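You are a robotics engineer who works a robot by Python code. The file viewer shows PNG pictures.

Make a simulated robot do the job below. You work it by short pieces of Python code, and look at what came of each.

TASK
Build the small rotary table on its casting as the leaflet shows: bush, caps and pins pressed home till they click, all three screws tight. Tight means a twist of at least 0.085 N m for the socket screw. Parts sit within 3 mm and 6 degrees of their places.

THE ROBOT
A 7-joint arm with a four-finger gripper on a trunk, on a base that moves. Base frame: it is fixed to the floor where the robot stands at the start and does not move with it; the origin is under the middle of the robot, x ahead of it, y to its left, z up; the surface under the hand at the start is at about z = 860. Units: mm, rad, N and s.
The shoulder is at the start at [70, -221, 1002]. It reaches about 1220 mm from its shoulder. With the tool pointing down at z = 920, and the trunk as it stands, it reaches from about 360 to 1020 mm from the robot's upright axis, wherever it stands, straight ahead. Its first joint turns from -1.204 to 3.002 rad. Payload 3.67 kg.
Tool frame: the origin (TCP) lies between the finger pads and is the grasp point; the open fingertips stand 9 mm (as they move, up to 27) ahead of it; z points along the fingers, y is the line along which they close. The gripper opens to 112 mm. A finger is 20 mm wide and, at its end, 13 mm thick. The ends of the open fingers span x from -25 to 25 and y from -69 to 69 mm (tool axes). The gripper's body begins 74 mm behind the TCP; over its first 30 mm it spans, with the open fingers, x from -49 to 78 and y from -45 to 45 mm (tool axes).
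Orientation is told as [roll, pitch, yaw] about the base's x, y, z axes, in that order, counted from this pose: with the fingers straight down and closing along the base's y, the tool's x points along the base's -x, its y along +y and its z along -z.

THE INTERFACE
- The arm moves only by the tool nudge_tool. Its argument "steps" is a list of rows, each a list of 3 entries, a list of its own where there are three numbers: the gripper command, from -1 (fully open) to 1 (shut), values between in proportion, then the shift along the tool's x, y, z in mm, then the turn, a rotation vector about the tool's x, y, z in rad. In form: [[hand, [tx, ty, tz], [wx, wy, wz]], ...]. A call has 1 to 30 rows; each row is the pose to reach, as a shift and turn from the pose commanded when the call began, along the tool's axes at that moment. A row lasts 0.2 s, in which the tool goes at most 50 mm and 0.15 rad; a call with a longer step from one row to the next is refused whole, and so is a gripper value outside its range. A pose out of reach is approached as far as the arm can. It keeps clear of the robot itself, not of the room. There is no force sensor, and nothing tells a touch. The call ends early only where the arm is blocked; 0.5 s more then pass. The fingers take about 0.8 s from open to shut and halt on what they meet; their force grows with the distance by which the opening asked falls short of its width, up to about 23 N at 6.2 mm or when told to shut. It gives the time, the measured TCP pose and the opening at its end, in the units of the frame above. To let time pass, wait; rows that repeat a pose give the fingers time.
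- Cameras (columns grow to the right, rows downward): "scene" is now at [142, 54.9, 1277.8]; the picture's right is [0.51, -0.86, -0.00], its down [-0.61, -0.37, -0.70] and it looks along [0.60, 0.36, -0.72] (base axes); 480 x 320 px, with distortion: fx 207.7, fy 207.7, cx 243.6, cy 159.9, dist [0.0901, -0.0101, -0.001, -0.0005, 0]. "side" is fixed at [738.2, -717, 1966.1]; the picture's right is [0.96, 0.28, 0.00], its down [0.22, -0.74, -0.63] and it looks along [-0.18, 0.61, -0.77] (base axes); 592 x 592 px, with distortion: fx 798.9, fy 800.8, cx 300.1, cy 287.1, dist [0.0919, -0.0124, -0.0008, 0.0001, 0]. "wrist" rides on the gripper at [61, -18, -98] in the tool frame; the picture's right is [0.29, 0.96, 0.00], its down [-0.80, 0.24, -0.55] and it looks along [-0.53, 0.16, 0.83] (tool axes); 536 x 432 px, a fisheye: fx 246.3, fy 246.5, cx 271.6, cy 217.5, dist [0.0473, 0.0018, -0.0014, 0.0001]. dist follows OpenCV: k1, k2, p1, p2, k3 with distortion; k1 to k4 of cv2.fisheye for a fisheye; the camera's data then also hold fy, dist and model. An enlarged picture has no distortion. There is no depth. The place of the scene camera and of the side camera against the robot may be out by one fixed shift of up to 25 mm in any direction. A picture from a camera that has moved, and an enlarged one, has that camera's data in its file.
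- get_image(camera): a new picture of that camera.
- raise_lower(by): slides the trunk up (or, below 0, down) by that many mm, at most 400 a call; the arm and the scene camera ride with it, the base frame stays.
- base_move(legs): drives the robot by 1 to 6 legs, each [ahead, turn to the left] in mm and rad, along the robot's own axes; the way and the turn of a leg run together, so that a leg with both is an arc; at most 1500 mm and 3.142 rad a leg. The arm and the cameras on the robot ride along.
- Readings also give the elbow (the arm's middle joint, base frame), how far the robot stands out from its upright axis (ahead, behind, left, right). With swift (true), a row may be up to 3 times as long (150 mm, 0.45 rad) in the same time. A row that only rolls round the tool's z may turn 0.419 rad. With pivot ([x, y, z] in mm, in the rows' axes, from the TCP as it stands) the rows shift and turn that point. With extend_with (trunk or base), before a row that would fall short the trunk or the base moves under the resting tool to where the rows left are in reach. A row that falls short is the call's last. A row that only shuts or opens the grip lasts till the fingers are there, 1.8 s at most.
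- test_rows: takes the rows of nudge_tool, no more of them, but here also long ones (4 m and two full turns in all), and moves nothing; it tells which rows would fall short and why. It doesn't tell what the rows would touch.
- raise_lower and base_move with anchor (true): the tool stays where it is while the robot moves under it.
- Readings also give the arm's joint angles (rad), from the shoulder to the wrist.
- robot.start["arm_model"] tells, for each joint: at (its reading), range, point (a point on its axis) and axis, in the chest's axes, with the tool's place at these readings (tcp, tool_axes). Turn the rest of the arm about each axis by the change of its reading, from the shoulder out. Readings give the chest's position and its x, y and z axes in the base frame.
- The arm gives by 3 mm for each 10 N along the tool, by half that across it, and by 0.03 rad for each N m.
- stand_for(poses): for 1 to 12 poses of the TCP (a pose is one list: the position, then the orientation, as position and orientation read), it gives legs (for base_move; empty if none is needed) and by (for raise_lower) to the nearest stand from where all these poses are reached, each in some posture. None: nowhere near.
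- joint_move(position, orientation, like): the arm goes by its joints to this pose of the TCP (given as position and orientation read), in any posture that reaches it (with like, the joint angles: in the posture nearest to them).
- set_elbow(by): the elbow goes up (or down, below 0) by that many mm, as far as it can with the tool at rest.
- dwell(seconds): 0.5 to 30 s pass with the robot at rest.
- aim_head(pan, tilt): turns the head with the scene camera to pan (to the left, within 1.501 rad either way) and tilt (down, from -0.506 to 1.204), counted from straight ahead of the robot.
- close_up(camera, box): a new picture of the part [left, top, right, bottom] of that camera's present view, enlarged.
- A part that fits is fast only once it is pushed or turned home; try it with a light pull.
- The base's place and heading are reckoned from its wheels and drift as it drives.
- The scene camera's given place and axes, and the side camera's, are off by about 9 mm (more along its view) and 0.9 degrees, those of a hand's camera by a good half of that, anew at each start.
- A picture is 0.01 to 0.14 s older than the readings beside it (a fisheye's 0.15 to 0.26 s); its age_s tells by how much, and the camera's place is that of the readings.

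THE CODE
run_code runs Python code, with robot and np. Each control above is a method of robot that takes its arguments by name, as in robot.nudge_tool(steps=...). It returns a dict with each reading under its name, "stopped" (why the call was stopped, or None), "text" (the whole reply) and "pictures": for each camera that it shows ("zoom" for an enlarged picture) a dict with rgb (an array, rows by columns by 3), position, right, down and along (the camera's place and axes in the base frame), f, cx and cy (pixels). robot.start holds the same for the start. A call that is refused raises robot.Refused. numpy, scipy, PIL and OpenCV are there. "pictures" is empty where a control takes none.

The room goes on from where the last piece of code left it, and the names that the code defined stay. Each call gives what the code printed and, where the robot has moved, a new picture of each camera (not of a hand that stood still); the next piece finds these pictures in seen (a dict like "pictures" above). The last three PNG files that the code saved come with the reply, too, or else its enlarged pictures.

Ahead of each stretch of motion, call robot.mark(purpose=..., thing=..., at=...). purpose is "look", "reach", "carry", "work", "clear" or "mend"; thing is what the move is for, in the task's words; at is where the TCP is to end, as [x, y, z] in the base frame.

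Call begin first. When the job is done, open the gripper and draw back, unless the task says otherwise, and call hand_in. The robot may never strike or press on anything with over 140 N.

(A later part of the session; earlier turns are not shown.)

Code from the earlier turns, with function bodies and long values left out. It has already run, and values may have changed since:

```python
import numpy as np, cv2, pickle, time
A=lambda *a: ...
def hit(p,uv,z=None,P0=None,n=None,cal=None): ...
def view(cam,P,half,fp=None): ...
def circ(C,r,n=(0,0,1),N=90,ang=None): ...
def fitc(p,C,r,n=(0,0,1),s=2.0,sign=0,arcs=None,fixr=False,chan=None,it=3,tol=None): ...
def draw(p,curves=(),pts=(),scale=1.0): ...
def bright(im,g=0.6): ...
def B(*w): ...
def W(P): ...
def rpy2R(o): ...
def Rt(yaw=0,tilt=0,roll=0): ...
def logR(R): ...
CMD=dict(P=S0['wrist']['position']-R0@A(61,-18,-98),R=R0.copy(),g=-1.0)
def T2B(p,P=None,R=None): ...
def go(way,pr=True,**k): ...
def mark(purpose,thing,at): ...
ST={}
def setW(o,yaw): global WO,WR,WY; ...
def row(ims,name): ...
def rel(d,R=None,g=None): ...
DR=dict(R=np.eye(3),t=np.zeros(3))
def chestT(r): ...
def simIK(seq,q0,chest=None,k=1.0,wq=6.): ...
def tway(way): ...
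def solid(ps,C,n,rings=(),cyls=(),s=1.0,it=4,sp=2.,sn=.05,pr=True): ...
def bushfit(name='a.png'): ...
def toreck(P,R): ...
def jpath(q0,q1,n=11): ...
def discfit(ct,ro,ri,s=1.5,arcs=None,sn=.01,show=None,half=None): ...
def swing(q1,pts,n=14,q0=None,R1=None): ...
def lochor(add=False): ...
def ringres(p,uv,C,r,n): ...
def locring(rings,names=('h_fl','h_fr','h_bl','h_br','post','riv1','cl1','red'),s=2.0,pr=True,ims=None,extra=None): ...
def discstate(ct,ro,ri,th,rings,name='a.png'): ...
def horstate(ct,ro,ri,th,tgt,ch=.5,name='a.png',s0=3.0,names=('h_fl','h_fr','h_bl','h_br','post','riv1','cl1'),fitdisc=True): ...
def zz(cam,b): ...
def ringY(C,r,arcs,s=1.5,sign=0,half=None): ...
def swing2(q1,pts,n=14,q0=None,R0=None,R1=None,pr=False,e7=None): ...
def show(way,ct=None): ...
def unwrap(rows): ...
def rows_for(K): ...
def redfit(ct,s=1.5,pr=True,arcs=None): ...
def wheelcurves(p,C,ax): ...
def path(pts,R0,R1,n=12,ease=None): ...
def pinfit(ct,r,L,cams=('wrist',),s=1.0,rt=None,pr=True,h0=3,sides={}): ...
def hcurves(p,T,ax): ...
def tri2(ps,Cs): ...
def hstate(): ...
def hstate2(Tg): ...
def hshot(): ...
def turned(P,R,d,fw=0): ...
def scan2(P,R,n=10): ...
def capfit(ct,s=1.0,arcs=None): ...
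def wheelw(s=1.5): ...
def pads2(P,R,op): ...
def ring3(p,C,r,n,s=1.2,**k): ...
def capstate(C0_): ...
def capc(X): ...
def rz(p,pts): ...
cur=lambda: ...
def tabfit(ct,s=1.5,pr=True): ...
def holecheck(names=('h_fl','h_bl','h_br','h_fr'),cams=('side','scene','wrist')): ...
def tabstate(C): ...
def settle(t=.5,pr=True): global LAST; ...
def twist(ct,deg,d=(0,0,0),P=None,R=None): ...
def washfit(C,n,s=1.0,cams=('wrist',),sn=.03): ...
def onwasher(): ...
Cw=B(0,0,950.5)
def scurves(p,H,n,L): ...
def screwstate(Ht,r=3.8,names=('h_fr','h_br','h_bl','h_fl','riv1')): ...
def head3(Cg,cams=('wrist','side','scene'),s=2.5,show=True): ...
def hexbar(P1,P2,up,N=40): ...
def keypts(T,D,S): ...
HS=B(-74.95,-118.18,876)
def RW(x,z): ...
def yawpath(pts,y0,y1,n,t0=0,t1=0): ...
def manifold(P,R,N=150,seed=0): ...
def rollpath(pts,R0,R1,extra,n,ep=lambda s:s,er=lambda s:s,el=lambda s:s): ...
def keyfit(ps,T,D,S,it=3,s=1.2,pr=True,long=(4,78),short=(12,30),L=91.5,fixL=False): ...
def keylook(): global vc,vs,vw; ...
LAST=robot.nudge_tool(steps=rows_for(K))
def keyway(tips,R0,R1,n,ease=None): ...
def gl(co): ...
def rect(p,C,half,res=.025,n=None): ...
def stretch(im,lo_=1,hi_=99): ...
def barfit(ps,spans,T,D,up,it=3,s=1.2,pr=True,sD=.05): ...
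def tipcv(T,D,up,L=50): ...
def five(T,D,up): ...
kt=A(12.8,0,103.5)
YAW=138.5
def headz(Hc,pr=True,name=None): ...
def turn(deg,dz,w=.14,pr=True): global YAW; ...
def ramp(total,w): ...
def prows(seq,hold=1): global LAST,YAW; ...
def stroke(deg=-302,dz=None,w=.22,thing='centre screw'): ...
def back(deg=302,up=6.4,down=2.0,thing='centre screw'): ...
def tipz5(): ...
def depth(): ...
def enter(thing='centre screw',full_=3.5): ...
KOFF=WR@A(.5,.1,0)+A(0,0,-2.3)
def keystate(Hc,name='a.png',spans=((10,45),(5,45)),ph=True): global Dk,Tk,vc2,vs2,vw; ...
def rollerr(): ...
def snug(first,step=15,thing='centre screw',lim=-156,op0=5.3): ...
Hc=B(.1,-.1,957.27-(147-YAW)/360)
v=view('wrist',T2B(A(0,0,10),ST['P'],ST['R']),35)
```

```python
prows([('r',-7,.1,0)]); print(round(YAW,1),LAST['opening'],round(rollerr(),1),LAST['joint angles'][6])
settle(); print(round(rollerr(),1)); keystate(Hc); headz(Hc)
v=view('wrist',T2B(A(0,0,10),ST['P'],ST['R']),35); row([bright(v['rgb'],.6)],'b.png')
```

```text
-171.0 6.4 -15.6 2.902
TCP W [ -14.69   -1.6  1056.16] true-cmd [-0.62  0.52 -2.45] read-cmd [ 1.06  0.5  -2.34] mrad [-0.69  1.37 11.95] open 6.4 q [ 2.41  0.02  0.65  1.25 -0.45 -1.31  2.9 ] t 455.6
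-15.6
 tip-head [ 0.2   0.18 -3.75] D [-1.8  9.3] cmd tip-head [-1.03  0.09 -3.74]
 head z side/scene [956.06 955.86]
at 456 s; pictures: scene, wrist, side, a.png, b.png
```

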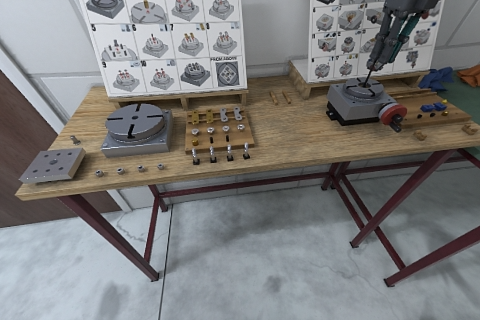

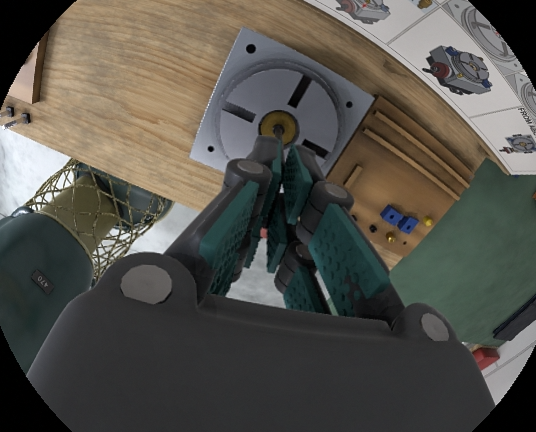

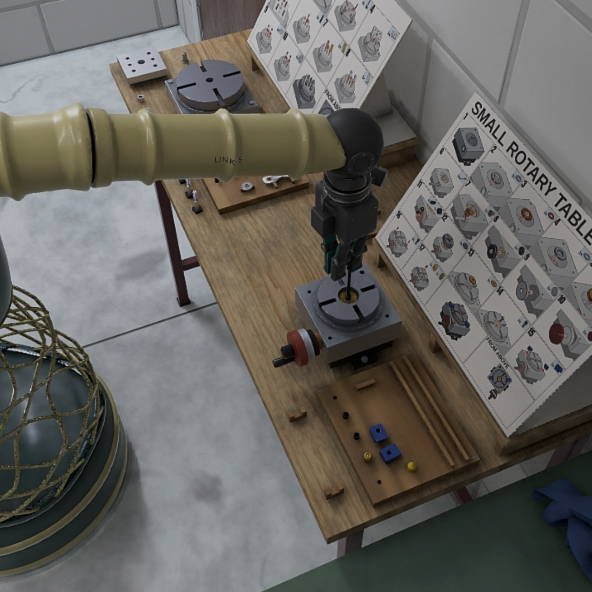

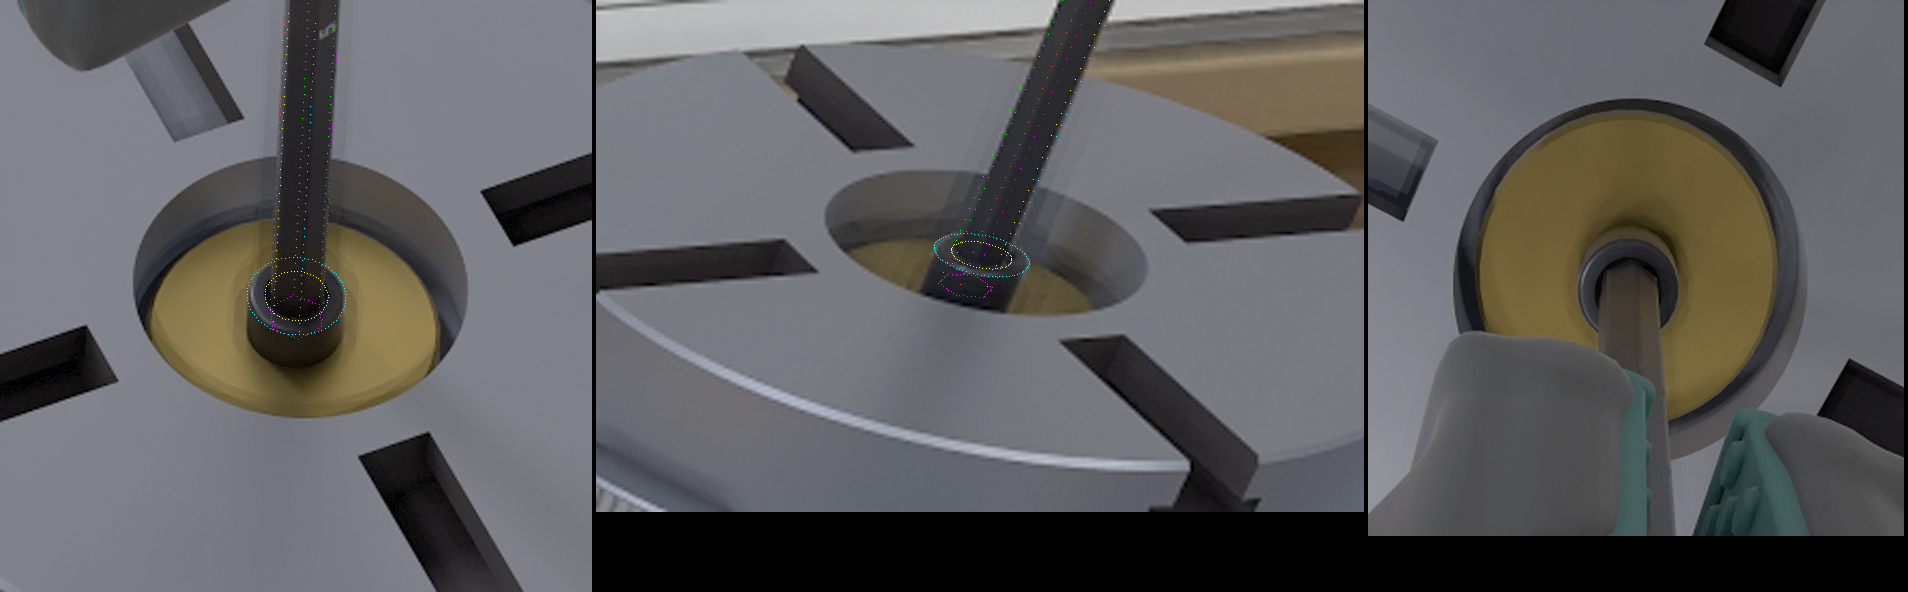

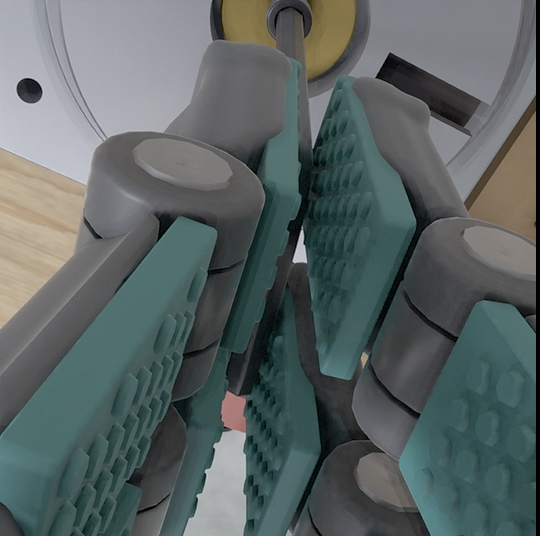

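```python
prows([('r',3.5,.1,0)]); settle(); print(round(rollerr(),1))
Hc=B(.1,-.1,956.6); vw=view('wrist',Hc,12)
o=fitc(vw,Hc,5,A(0,0,1.),1.2,True); print(o[0] if isinstance(o,tuple) else o)
Cw=o[0] if isinstance(o,tuple) else o; KTW=ST['R'].T@(Cw-ST['P']); print('socket in tool frame',KTW)
row([draw(dict(vw,rgb=bright(vw['rgb'],.6)),[circ(Cw,5,A(0,0,1.),80)])],'b.png')
print(HS)
```

```text
TCP W [ -13.58   -2.56 1056.62] true-cmd [ 0.34  0.32 -1.98] read-cmd [ 1.03  0.78 -2.44] mrad [-1.96 -1.83 -7.35] open 4.9 q [ 2.43 -0.    0.6   1.25 -0.39 -1.29  2.83] t 456.8
6.5
{'C': array([591.77,  57.81, 955.97]), 'r': np.float64(4.873753687344272), 'rms': 0.022970099122605586, 'uv': array([[316.39, 261.26],
       [315.54, 258.7 ],
       [314.57, 256.16],
       [313.45, 253.69],
       [312.13, 251.32],
       [310.83, 248.92],
       [309.06, 246.88],
       [307.26, 244.88],
       [305.4 , 242.95],
       [303.63, 240.91],
       [301.71, 239.  ],
       [299.51, 237.47],
       [297.21, 236.09],
       [294.95, 234.69],
       [292.74, 233.14],
       [290.49, 231.59],
       [287.81, 231.08],
       [285.31, 230.12],
       [282.68, 229.65],
       [280.19, 228.58],
       [277.53, 228.24],
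       [274.85, 228.1 ],
       [272.18, 228.21],
       [269.52, 228.08],
       [266.86, 228.11],
       [264.17, 228.06],
       [261.53, 228.6 ],
       [258.93, 229.29],
       [256.31, 229.87],
       [253.74, 230.67],
       [251.18, 231.54],
       [248.82, 232.89],
       [246.52, 234.34],
       [244.13, 235.58],
       [241.78, 236.93],
       [239.47, 238.37],
       [237.56, 240.35],
       [235.63, 242.28],
       [233.78, 244.28],
       [231.79, 246.14],
       [229.96, 248.18],
       [228.41, 250.45],
       [227.17, 252.92],
       [225.68, 255.21],
       [224.19, 257.53],
       [223.13, 260.08],
       [222.29, 262.71],
       [221.41, 265.31],
       [220.85, 268.  ],
       [220.21, 270.66],
       [219.66, 273.35],
       [219.55, 276.09],
       [219.61, 278.82],
       [219.67, 281.53],
       [219.71, 284.24],
       [219.67, 286.96],
       [219.95, 289.67],
       [220.83, 292.24],
       [221.43, 294.86],
       [222.27, 297.41],
       [222.91, 300.03],
       [224.08, 302.44],
       [225.13, 304.9 ],
       [226.38, 307.26],
       [227.86, 309.46],
       [229.27, 311.72],
       [230.85, 313.84],
       [232.68, 315.74],
       [234.55, 317.59],
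       [236.35, 319.52],
       [238.22, 321.38],
       [240.34, 322.93],
       [282.74, 330.93],
       [290.17, 327.97],
       [305.14, 316.78],
       [306.62, 314.48],
       [308.49, 312.55],
       [309.98, 310.3 ],
       [311.44, 308.04],
       [312.81, 305.72],
       [314.24, 303.42],
       [315.25, 300.9 ],
       [316.46, 298.46],
       [316.89, 295.74],
       [318.08, 293.27],
       [318.65, 290.61],
       [319.31, 287.95],
       [319.72, 285.25],
       [319.84, 282.52],
       [319.88, 279.8 ],
       [320.  , 277.06],
       [319.92, 274.32],
       [318.98, 271.72],
       [318.23, 269.13],
       [318.05, 266.39],
       [317.05, 263.89]]), 'n': 96, 'px': array([269.6 , 280.66]), 'nrm': array([0., 0., 1.])}
Traceback (most recent call last):
  File "code240", line 4, in <module>
    Cw=o[0] if isinstance(o,tuple) else o; KTW=ST['R'].T@(Cw-ST['P']); print('socket in tool frame',KTW)
                                                          ~~^~~~~~~~
TypeError: unsupported operand type(s) for -: 'dict' and 'float'
at 457 s; pictures: scene, wrist, side, 2968_zoom.png
```

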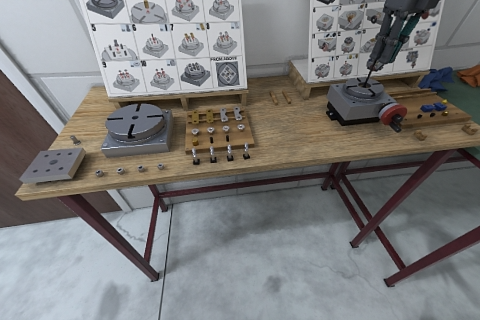

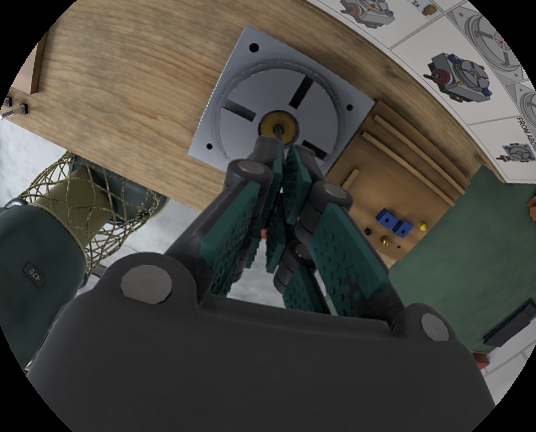

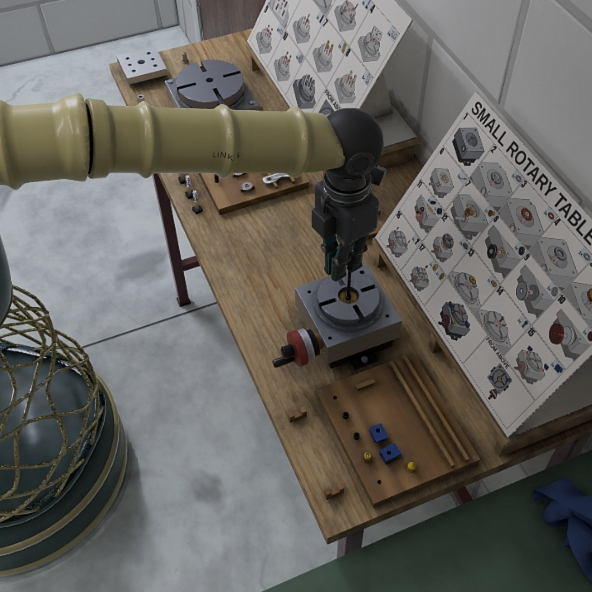

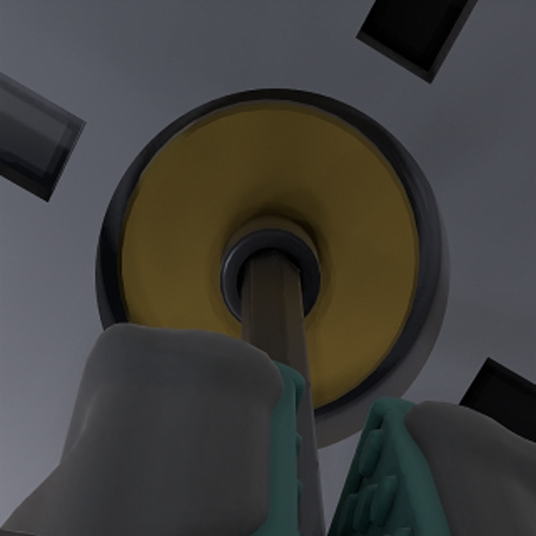

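```python
Cw=o['C']; KTW=ST['R'].T@(Cw-ST['P']); print('socket in tool frame',KTW)
kt=A(KTW[0],KTW[1],103.5)*A(.5,.5,1)+A(12.8,0,0)*.5; print(kt)
mark('clear','centre screw',CMD['P']+A(0,0,10))
HSw=B(-74.95,-118.18,876); print(HS)
P,R=twist(kt,-.8,(0,0,1.5)); t0=P+R@kt
tips=[t0+A(0,0,9),t0+WR@A(-10,-16,22),B(-50,-80,972),B(-72,-114,940),HSw+A(0,0,25)-KOFF,HSw+A(0,0,5)-KOFF]
y0=YAW-.8; L_=np.r_[0,np.cumsum(np.linalg.norm(np.diff(tips,axis=0),axis=1))]
wy=[(P,R),(P+A(0,0,9),R)]
for s in np.arange(1,31)/30:
    Rr=Rt(y0+(60-y0)*min(1,s/.9)); tp=A([np.interp(s*L_[-1],L_,A(tips)[:,k]) for k in range(3)]); wy.append((tp-Rr@kt,Rr))
print(tway(wy[::2]+[wy[-1]]))
go(wy[:2],v=4,tail=False,pr=False)
mark('carry','hex key',wy[-1][0])
go(wy[2:],v=14,w=.148); YAW=60; settle()
vw=view('wrist',HSw,16); vs=view('side',HSw+A(0,0,6),18)
Tn=T2B(kt,ST['P'],ST['R']); print(W(Tn))
cv=tipcv(Tn,-ST['R'][:,2],ST['R'][:,1])+[circ(HSw,3.27,A(0,0,1.),60)]
row([draw(dict(vw,rgb=bright(vw['rgb'],.7)),cv,scale=1.3),draw(dict(vs,rgb=bright(vs['rgb'],.7)),cv,scale=1.2)],'a.png')
```

```text
socket in tool frame [ 12.98   0.76 100.04]
[ 12.89   0.38 103.5 ]
[608.88 -80.12 875.37]
every row is in reach
TCP W [ -68.8  -106.86  984.93] true-cmd [-0.12  0.44 -1.87] read-cmd [ 0.56  0.81 -1.94] mrad [-5.22 -5.65 -8.39] open 4.9 q [ 2.08  0.41  1.16  1.35 -1.08 -1.49 -0.9 ] t 464.5
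TCP W [ -68.68 -106.95  984.95] true-cmd [-0.01  0.36 -1.85] read-cmd [ 0.64  0.74 -1.94] mrad [-4.76 -5.15 -8.56] open 4.9 q [ 2.08  0.41  1.16  1.35 -1.08 -1.49 -0.9 ] t 465.0
[ -75.02 -118.36  881.47]
at 465 s; pictures: scene, wrist, side, a.png
```

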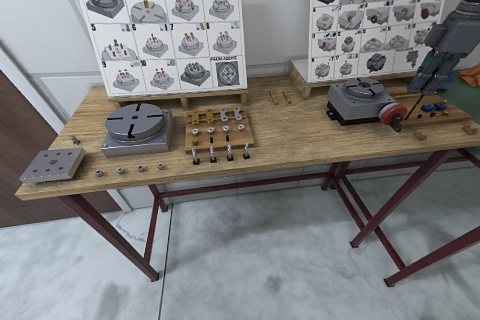

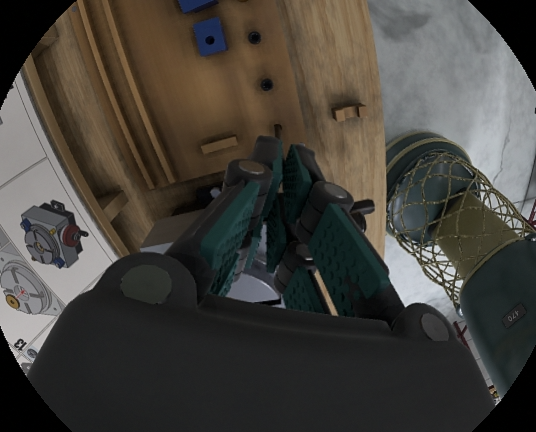

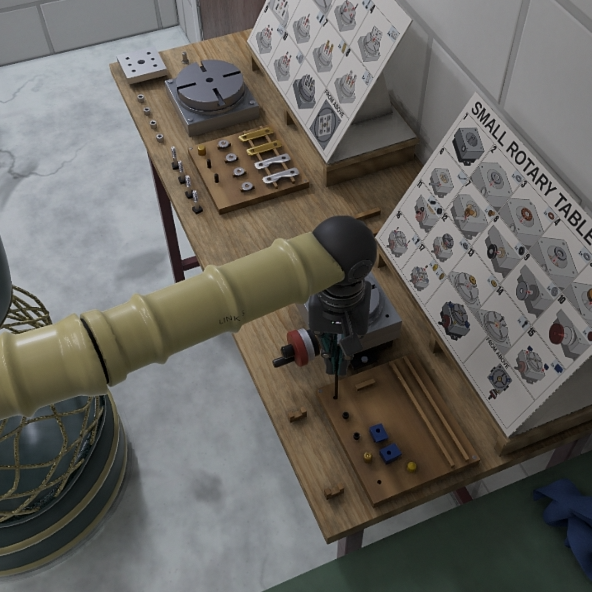

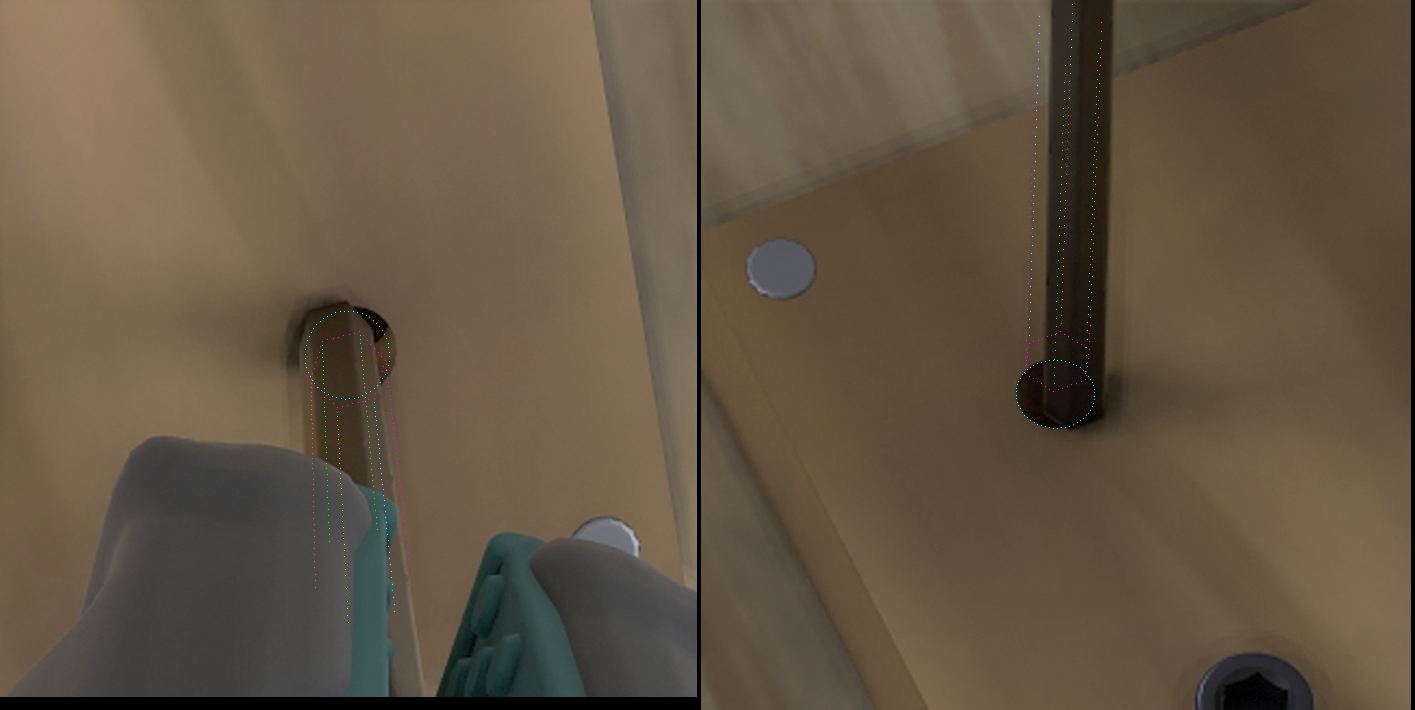

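```python
a_=view('side',HSw+A(0,0,28),36); b_=view('scene',HSw+A(0,0,55),42)
T0=hit(vs,A(1074-701,401)/1.2,B(0,0,877)[2]); print(W(T0))
Tk,Dk=barfit([a_,b_,vw],[(4,48),(35,68),(2,14)],T0,A(0,0,1.),ST['R'][:,1],s=1.5,it=4)
cv=tipcv(Tk,Dk,ST['R'][:,1],70)+[circ(HSw,3.27,A(0,0,1.),60)]
row([draw(dict(vw,rgb=bright(vw['rgb'],.7)),cv),draw(dict(a_,rgb=bright(a_['rgb'],.7)),cv),draw(b_,cv,scale=1.6)],'a.png')
v=view('wrist',T2B(A(0,0,10),ST['P'],ST['R']),35); v2=view('scene',ST['P']+A(0,0,-15),35); v3=view('side',Hc,20)
row([bright(v['rgb'],.5),bright(v2['rgb'],.7),bright(v3['rgb'],.6)],'b.png'); headz(Hc)
```

```text
[ -74.07 -120.    877.  ]
 bar tip [ -74.45 -119.77  877.  ] D mrad [ -0.1   12.53 999.92] inl 0.84
 head z side/scene [954.05 955.95]
at 465 s; pictures: a.png, b.png
```

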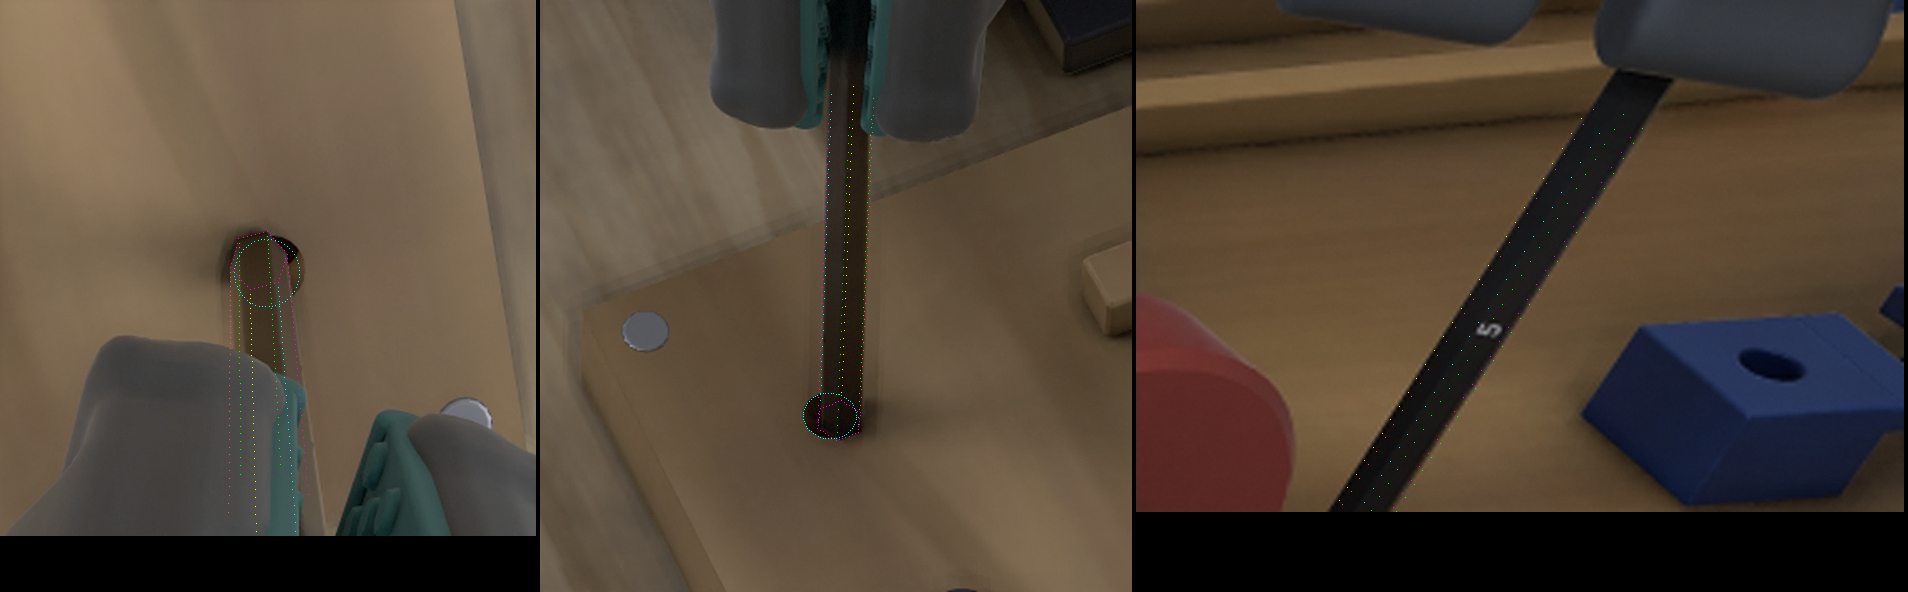

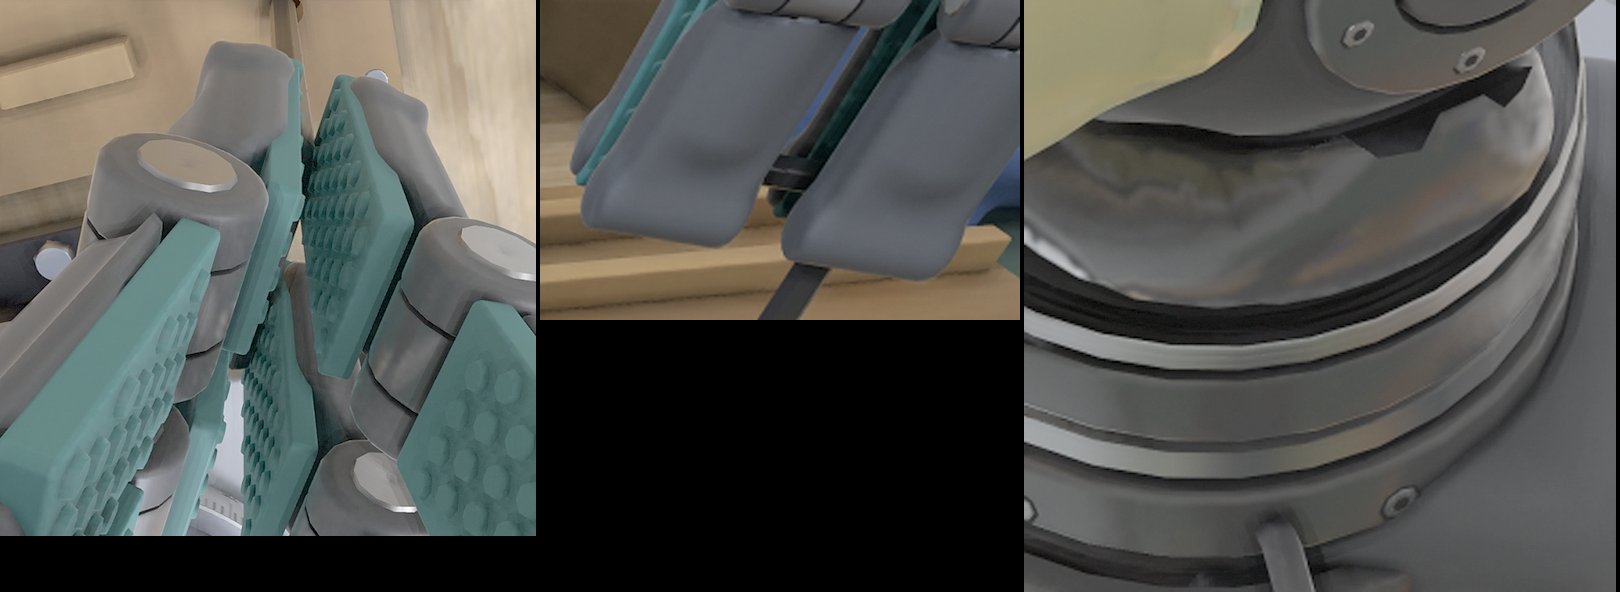

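```python
kt=A(13.8,0,108.)
def parkstate(name='a.png'):
    global Tk,Dk,vw
    Tn=T2B(kt,CMD['P']+KOFF,CMD['R']); vw=view('wrist',HSw,16)
    a_=view('side',HSw+A(0,0,24),32); b_=view('scene',HSw+A(0,0,50),42); dz=W(Tn)[2]-877
    Tk,Dk=barfit([a_,b_],[(max(4,2-dz),48),(35-dz,66)],Tn,A(0,0,1.),ST['R'][:,1],s=1.5,it=4,pr=False)
    p5=[view('scene',Tk+Dk*47,10)]
    print(' tip-hole',(Tk-HSw)@WR,'D',(Dk@WR*1000)[:2],'ST z',W(T2B(kt,ST['P'],ST['R']))[2])
    cv=tipcv(Tk,Dk,ST['R'][:,1],70)+[circ(HSw,3.27,A(0,0,1.),60)]
    row([bright(vw['rgb'],.7),draw(dict(a_,rgb=bright(a_['rgb'],.7)),cv),draw(b_,cv,pts=[Tk+Dk*47.5+ST['R'][:,1]*2.5],scale=1.6)],name)
go([rel([-.3,.8,0]),rel([-.3,.9,-1.2]),rel([-.4,1.1,-2.0])],v=.5); settle(); parkstate()
```

```text
TCP W [ -67.93 -105.01  986.36] true-cmd [1.14 1.2  1.56] read-cmd [0.85 0.83 0.06] mrad [-5.73 -3.31 -7.05] open 4.9 q [ 2.08  0.4   1.15  1.35 -1.08 -1.49 -0.9 ] t 466.7
TCP W [ -67.98 -105.09  986.31] true-cmd [1.09 1.12 1.51] read-cmd [0.79 0.76 0.06] mrad [-5.   -4.1  -7.03] open 4.9 q [ 2.08  0.4   1.15  1.35 -1.08 -1.49 -0.9 ] t 467.2
 tip-hole [ 1.43 -0.09 -1.54] D [-6.43  4.19] ST z 878.3477135806921
at 467 s; pictures: scene, wrist, side, a.png
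```

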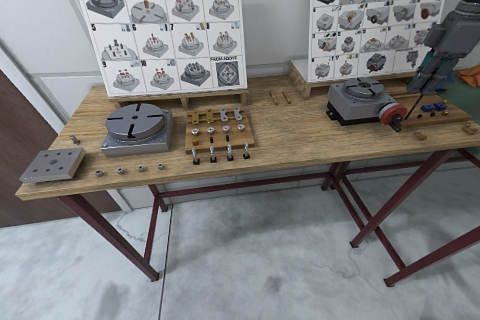

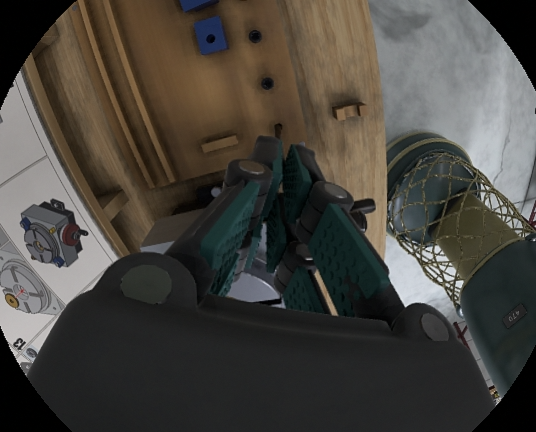

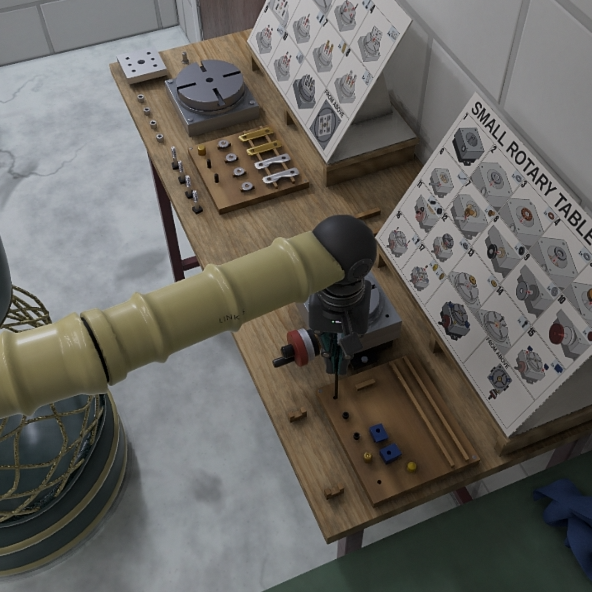

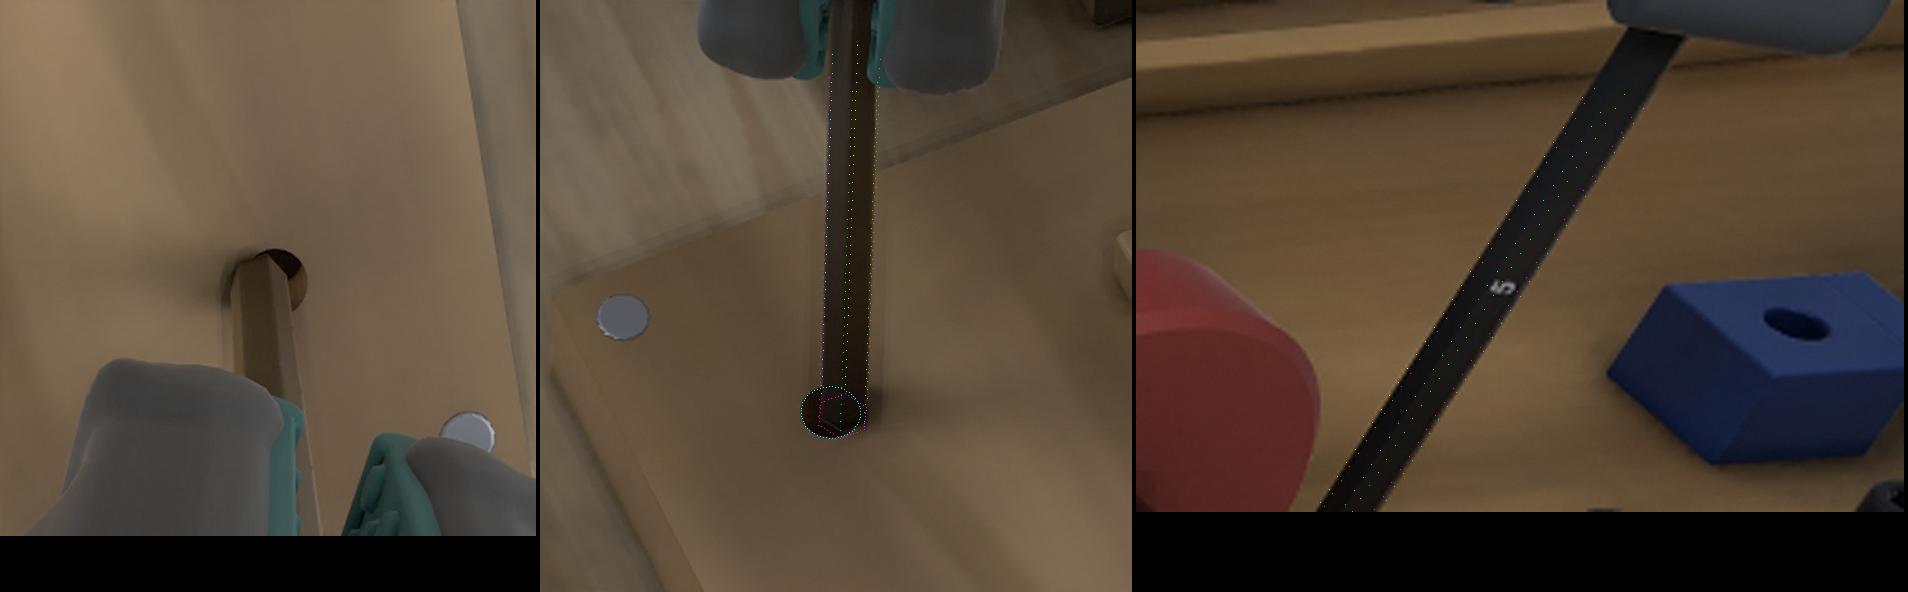

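```python
kt=A(13.8,0,109.)
go([rel([-.3,-.1,1.2]),rel([-1.3,-.3,1.2])],v=.5); settle(); parkstate()
```

```text
TCP W [ -69.18 -106.12  984.52] true-cmd [ 1.2   0.38 -1.48] read-cmd [ 2.21  0.57 -0.44] mrad [-4.14 -7.3  -6.26] open 4.9 q [ 2.08  0.41  1.15  1.36 -1.08 -1.49 -0.9 ] t 468.5
TCP W [ -69.18 -106.11  984.52] true-cmd [ 1.2   0.39 -1.48] read-cmd [ 2.21  0.57 -0.44] mrad [-4.   -7.19 -6.38] open 4.9 q [ 2.08  0.41  1.15  1.36 -1.08 -1.49 -0.9 ] t 469.0
 tip-hole [-4.01 -3.97 -1.2 ] D [ 35.94 110.01] ST z 875.5254720630556
at 469 s; pictures: scene, wrist, side, a.png
```

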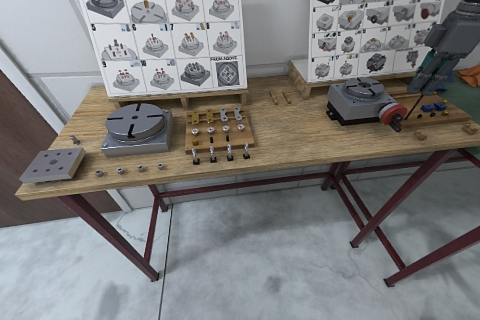

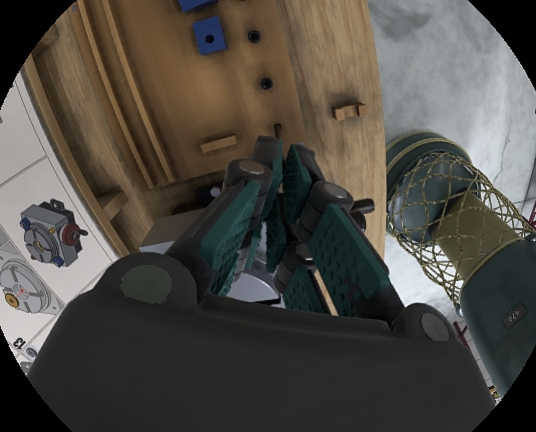

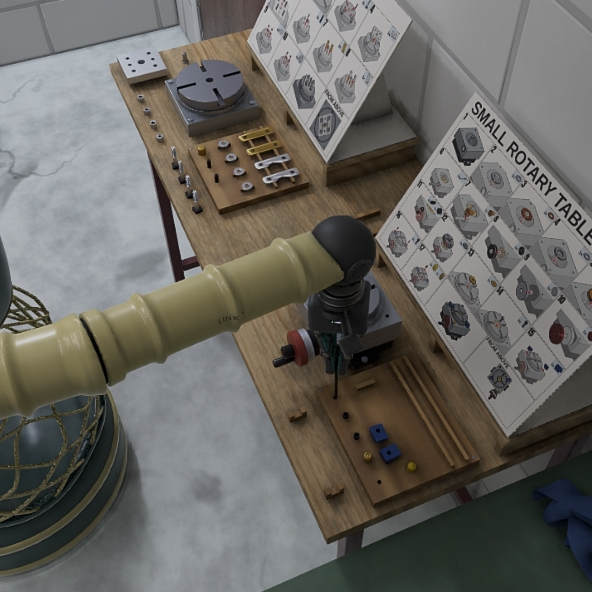

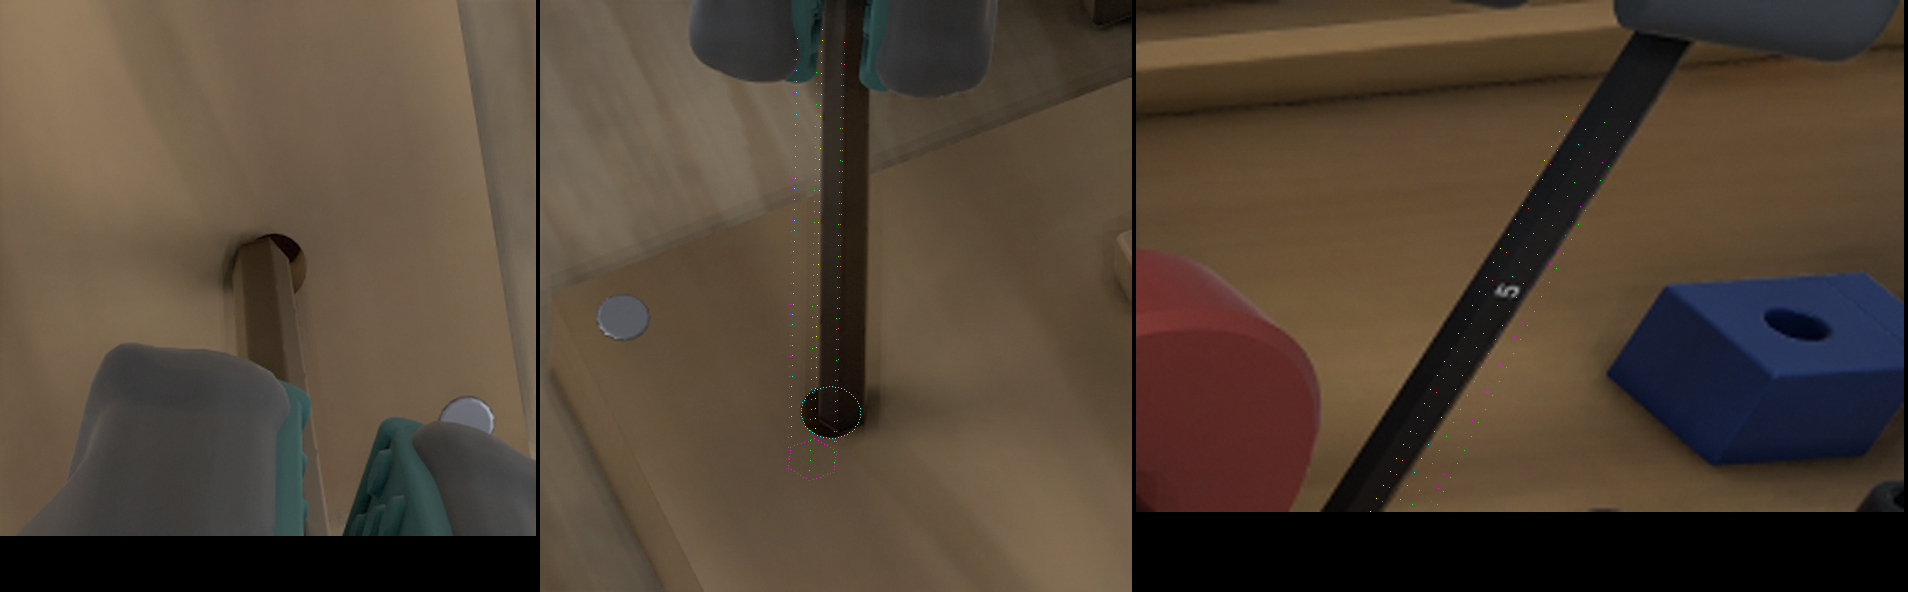

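```python
def parkstate(name='a.png'):
    global Tk,Dk,vw
    Tn=T2B(kt,CMD['P']+KOFF,CMD['R']); Tn[:2]=HSw[:2]+(WR@A(.3,0,0))[:2]; vw=view('wrist',HSw,16)
    a_=view('side',HSw+A(0,0,24),32); b_=view('scene',HSw+A(0,0,50),42); dz=W(Tn)[2]-877
    Tk,Dk=barfit([a_,b_],[(max(4,2-dz),48),(35-dz,66)],Tn,A(0,0,1.),ST['R'][:,1],s=1.8,it=4,pr=False,sD=.02)
    print(' tip-hole',(Tk-HSw)@WR,'D',(Dk@WR*1000)[:2],'ST z',W(T2B(kt,ST['P'],ST['R']))[2])
    cv=tipcv(Tk,Dk,ST['R'][:,1],70)+[circ(HSw,3.27,A(0,0,1.),60)]
    row([bright(vw['rgb'],.7),draw(dict(a_,rgb=bright(a_['rgb'],.7)),cv),draw(b_,cv,pts=[Tk+Dk*47.5+ST['R'][:,1]*2.5],scale=1.6)],name)
go([rel([0,0,1.6])],v=.6); settle(); parkstate()
```

```text
TCP W [ -69.28 -106.44  984.56] true-cmd [ 1.09  0.07 -3.04] read-cmd [ 2.17  0.21 -2.04] mrad [-2.98 -5.54 -6.69] open 4.9 q [ 2.08  0.41  1.15  1.35 -1.08 -1.49 -0.9 ] t 469.9
TCP W [ -69.23 -106.38  984.55] true-cmd [ 1.14  0.13 -3.05] read-cmd [ 2.17  0.21 -2.04] mrad [-3.14 -5.43 -6.61] open 4.9 q [ 2.08  0.41  1.15  1.35 -1.08 -1.49 -0.9 ] t 470.4
 tip-hole [ 0.79 -0.53  0.3 ] D [-11.39   5.24] ST z 875.5512019384344
at 470 s; pictures: scene, wrist, side, a.png
```

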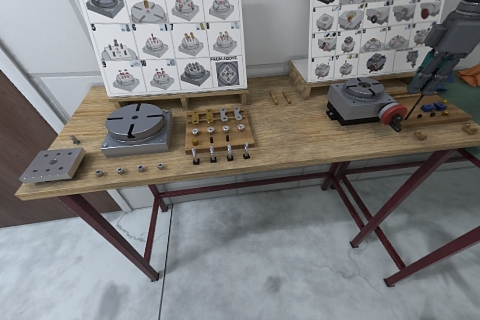

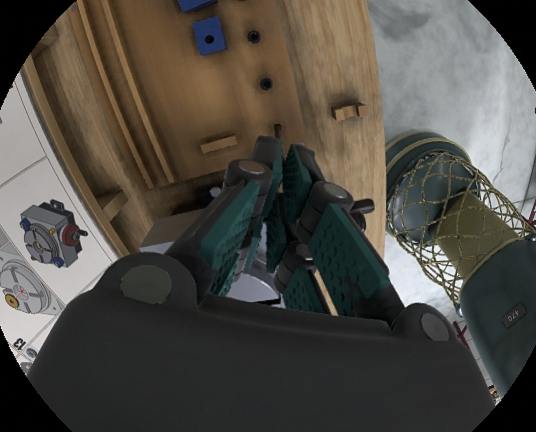

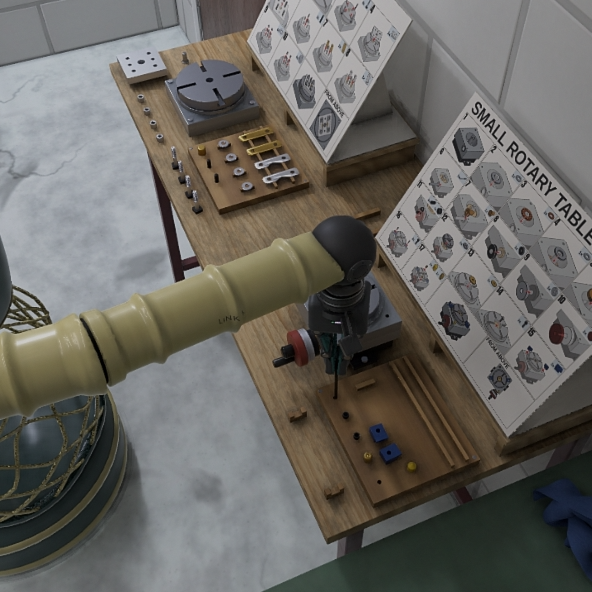

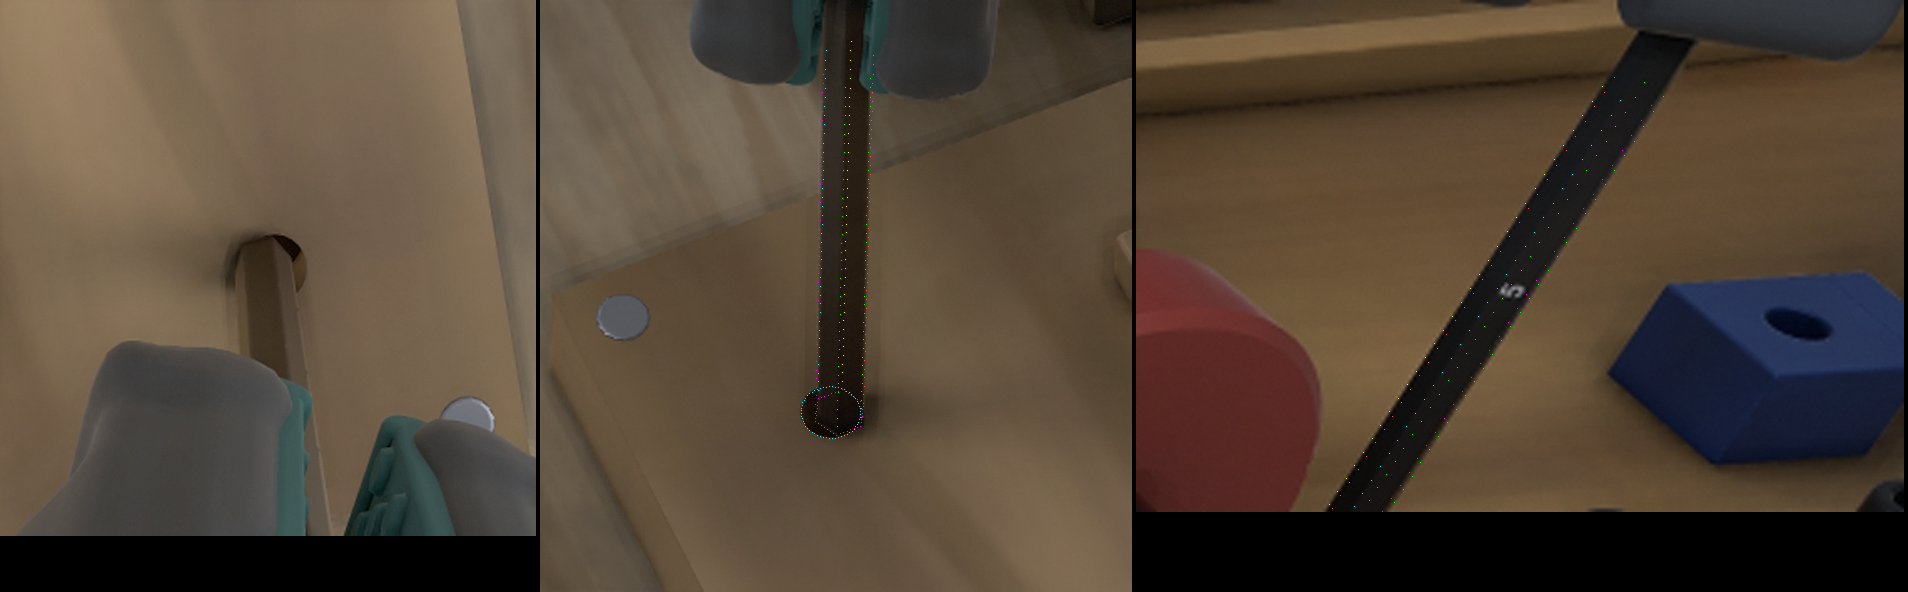

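```python
go([rel([-.9,.3,0]),rel([-1.0,.35,-.7]),rel([-1.1,.4,-1.6])],v=.4); settle(); parkstate()
```

```text
TCP W [ -70.34 -105.85  983.38] true-cmd [ 1.13  0.26 -2.62] read-cmd [ 1.77 -0.89 -2.54] mrad [ 0.1  -1.17 -7.23] open 4.9 q [ 2.08  0.41  1.15  1.36 -1.08 -1.49 -0.9 ] t 472.1
TCP W [ -70.45 -105.88  983.48] true-cmd [ 1.02  0.23 -2.52] read-cmd [ 1.77 -0.89 -2.54] mrad [-0.04 -1.45 -7.32] open 4.9 q [ 2.08  0.41  1.15  1.36 -1.08 -1.49 -0.9 ] t 472.6
 tip-hole [-0.49 -0.58 -1.3 ] D [-7.78  0.92] ST z 874.4694026285546
at 473 s; pictures: scene, wrist, side, a.png
```

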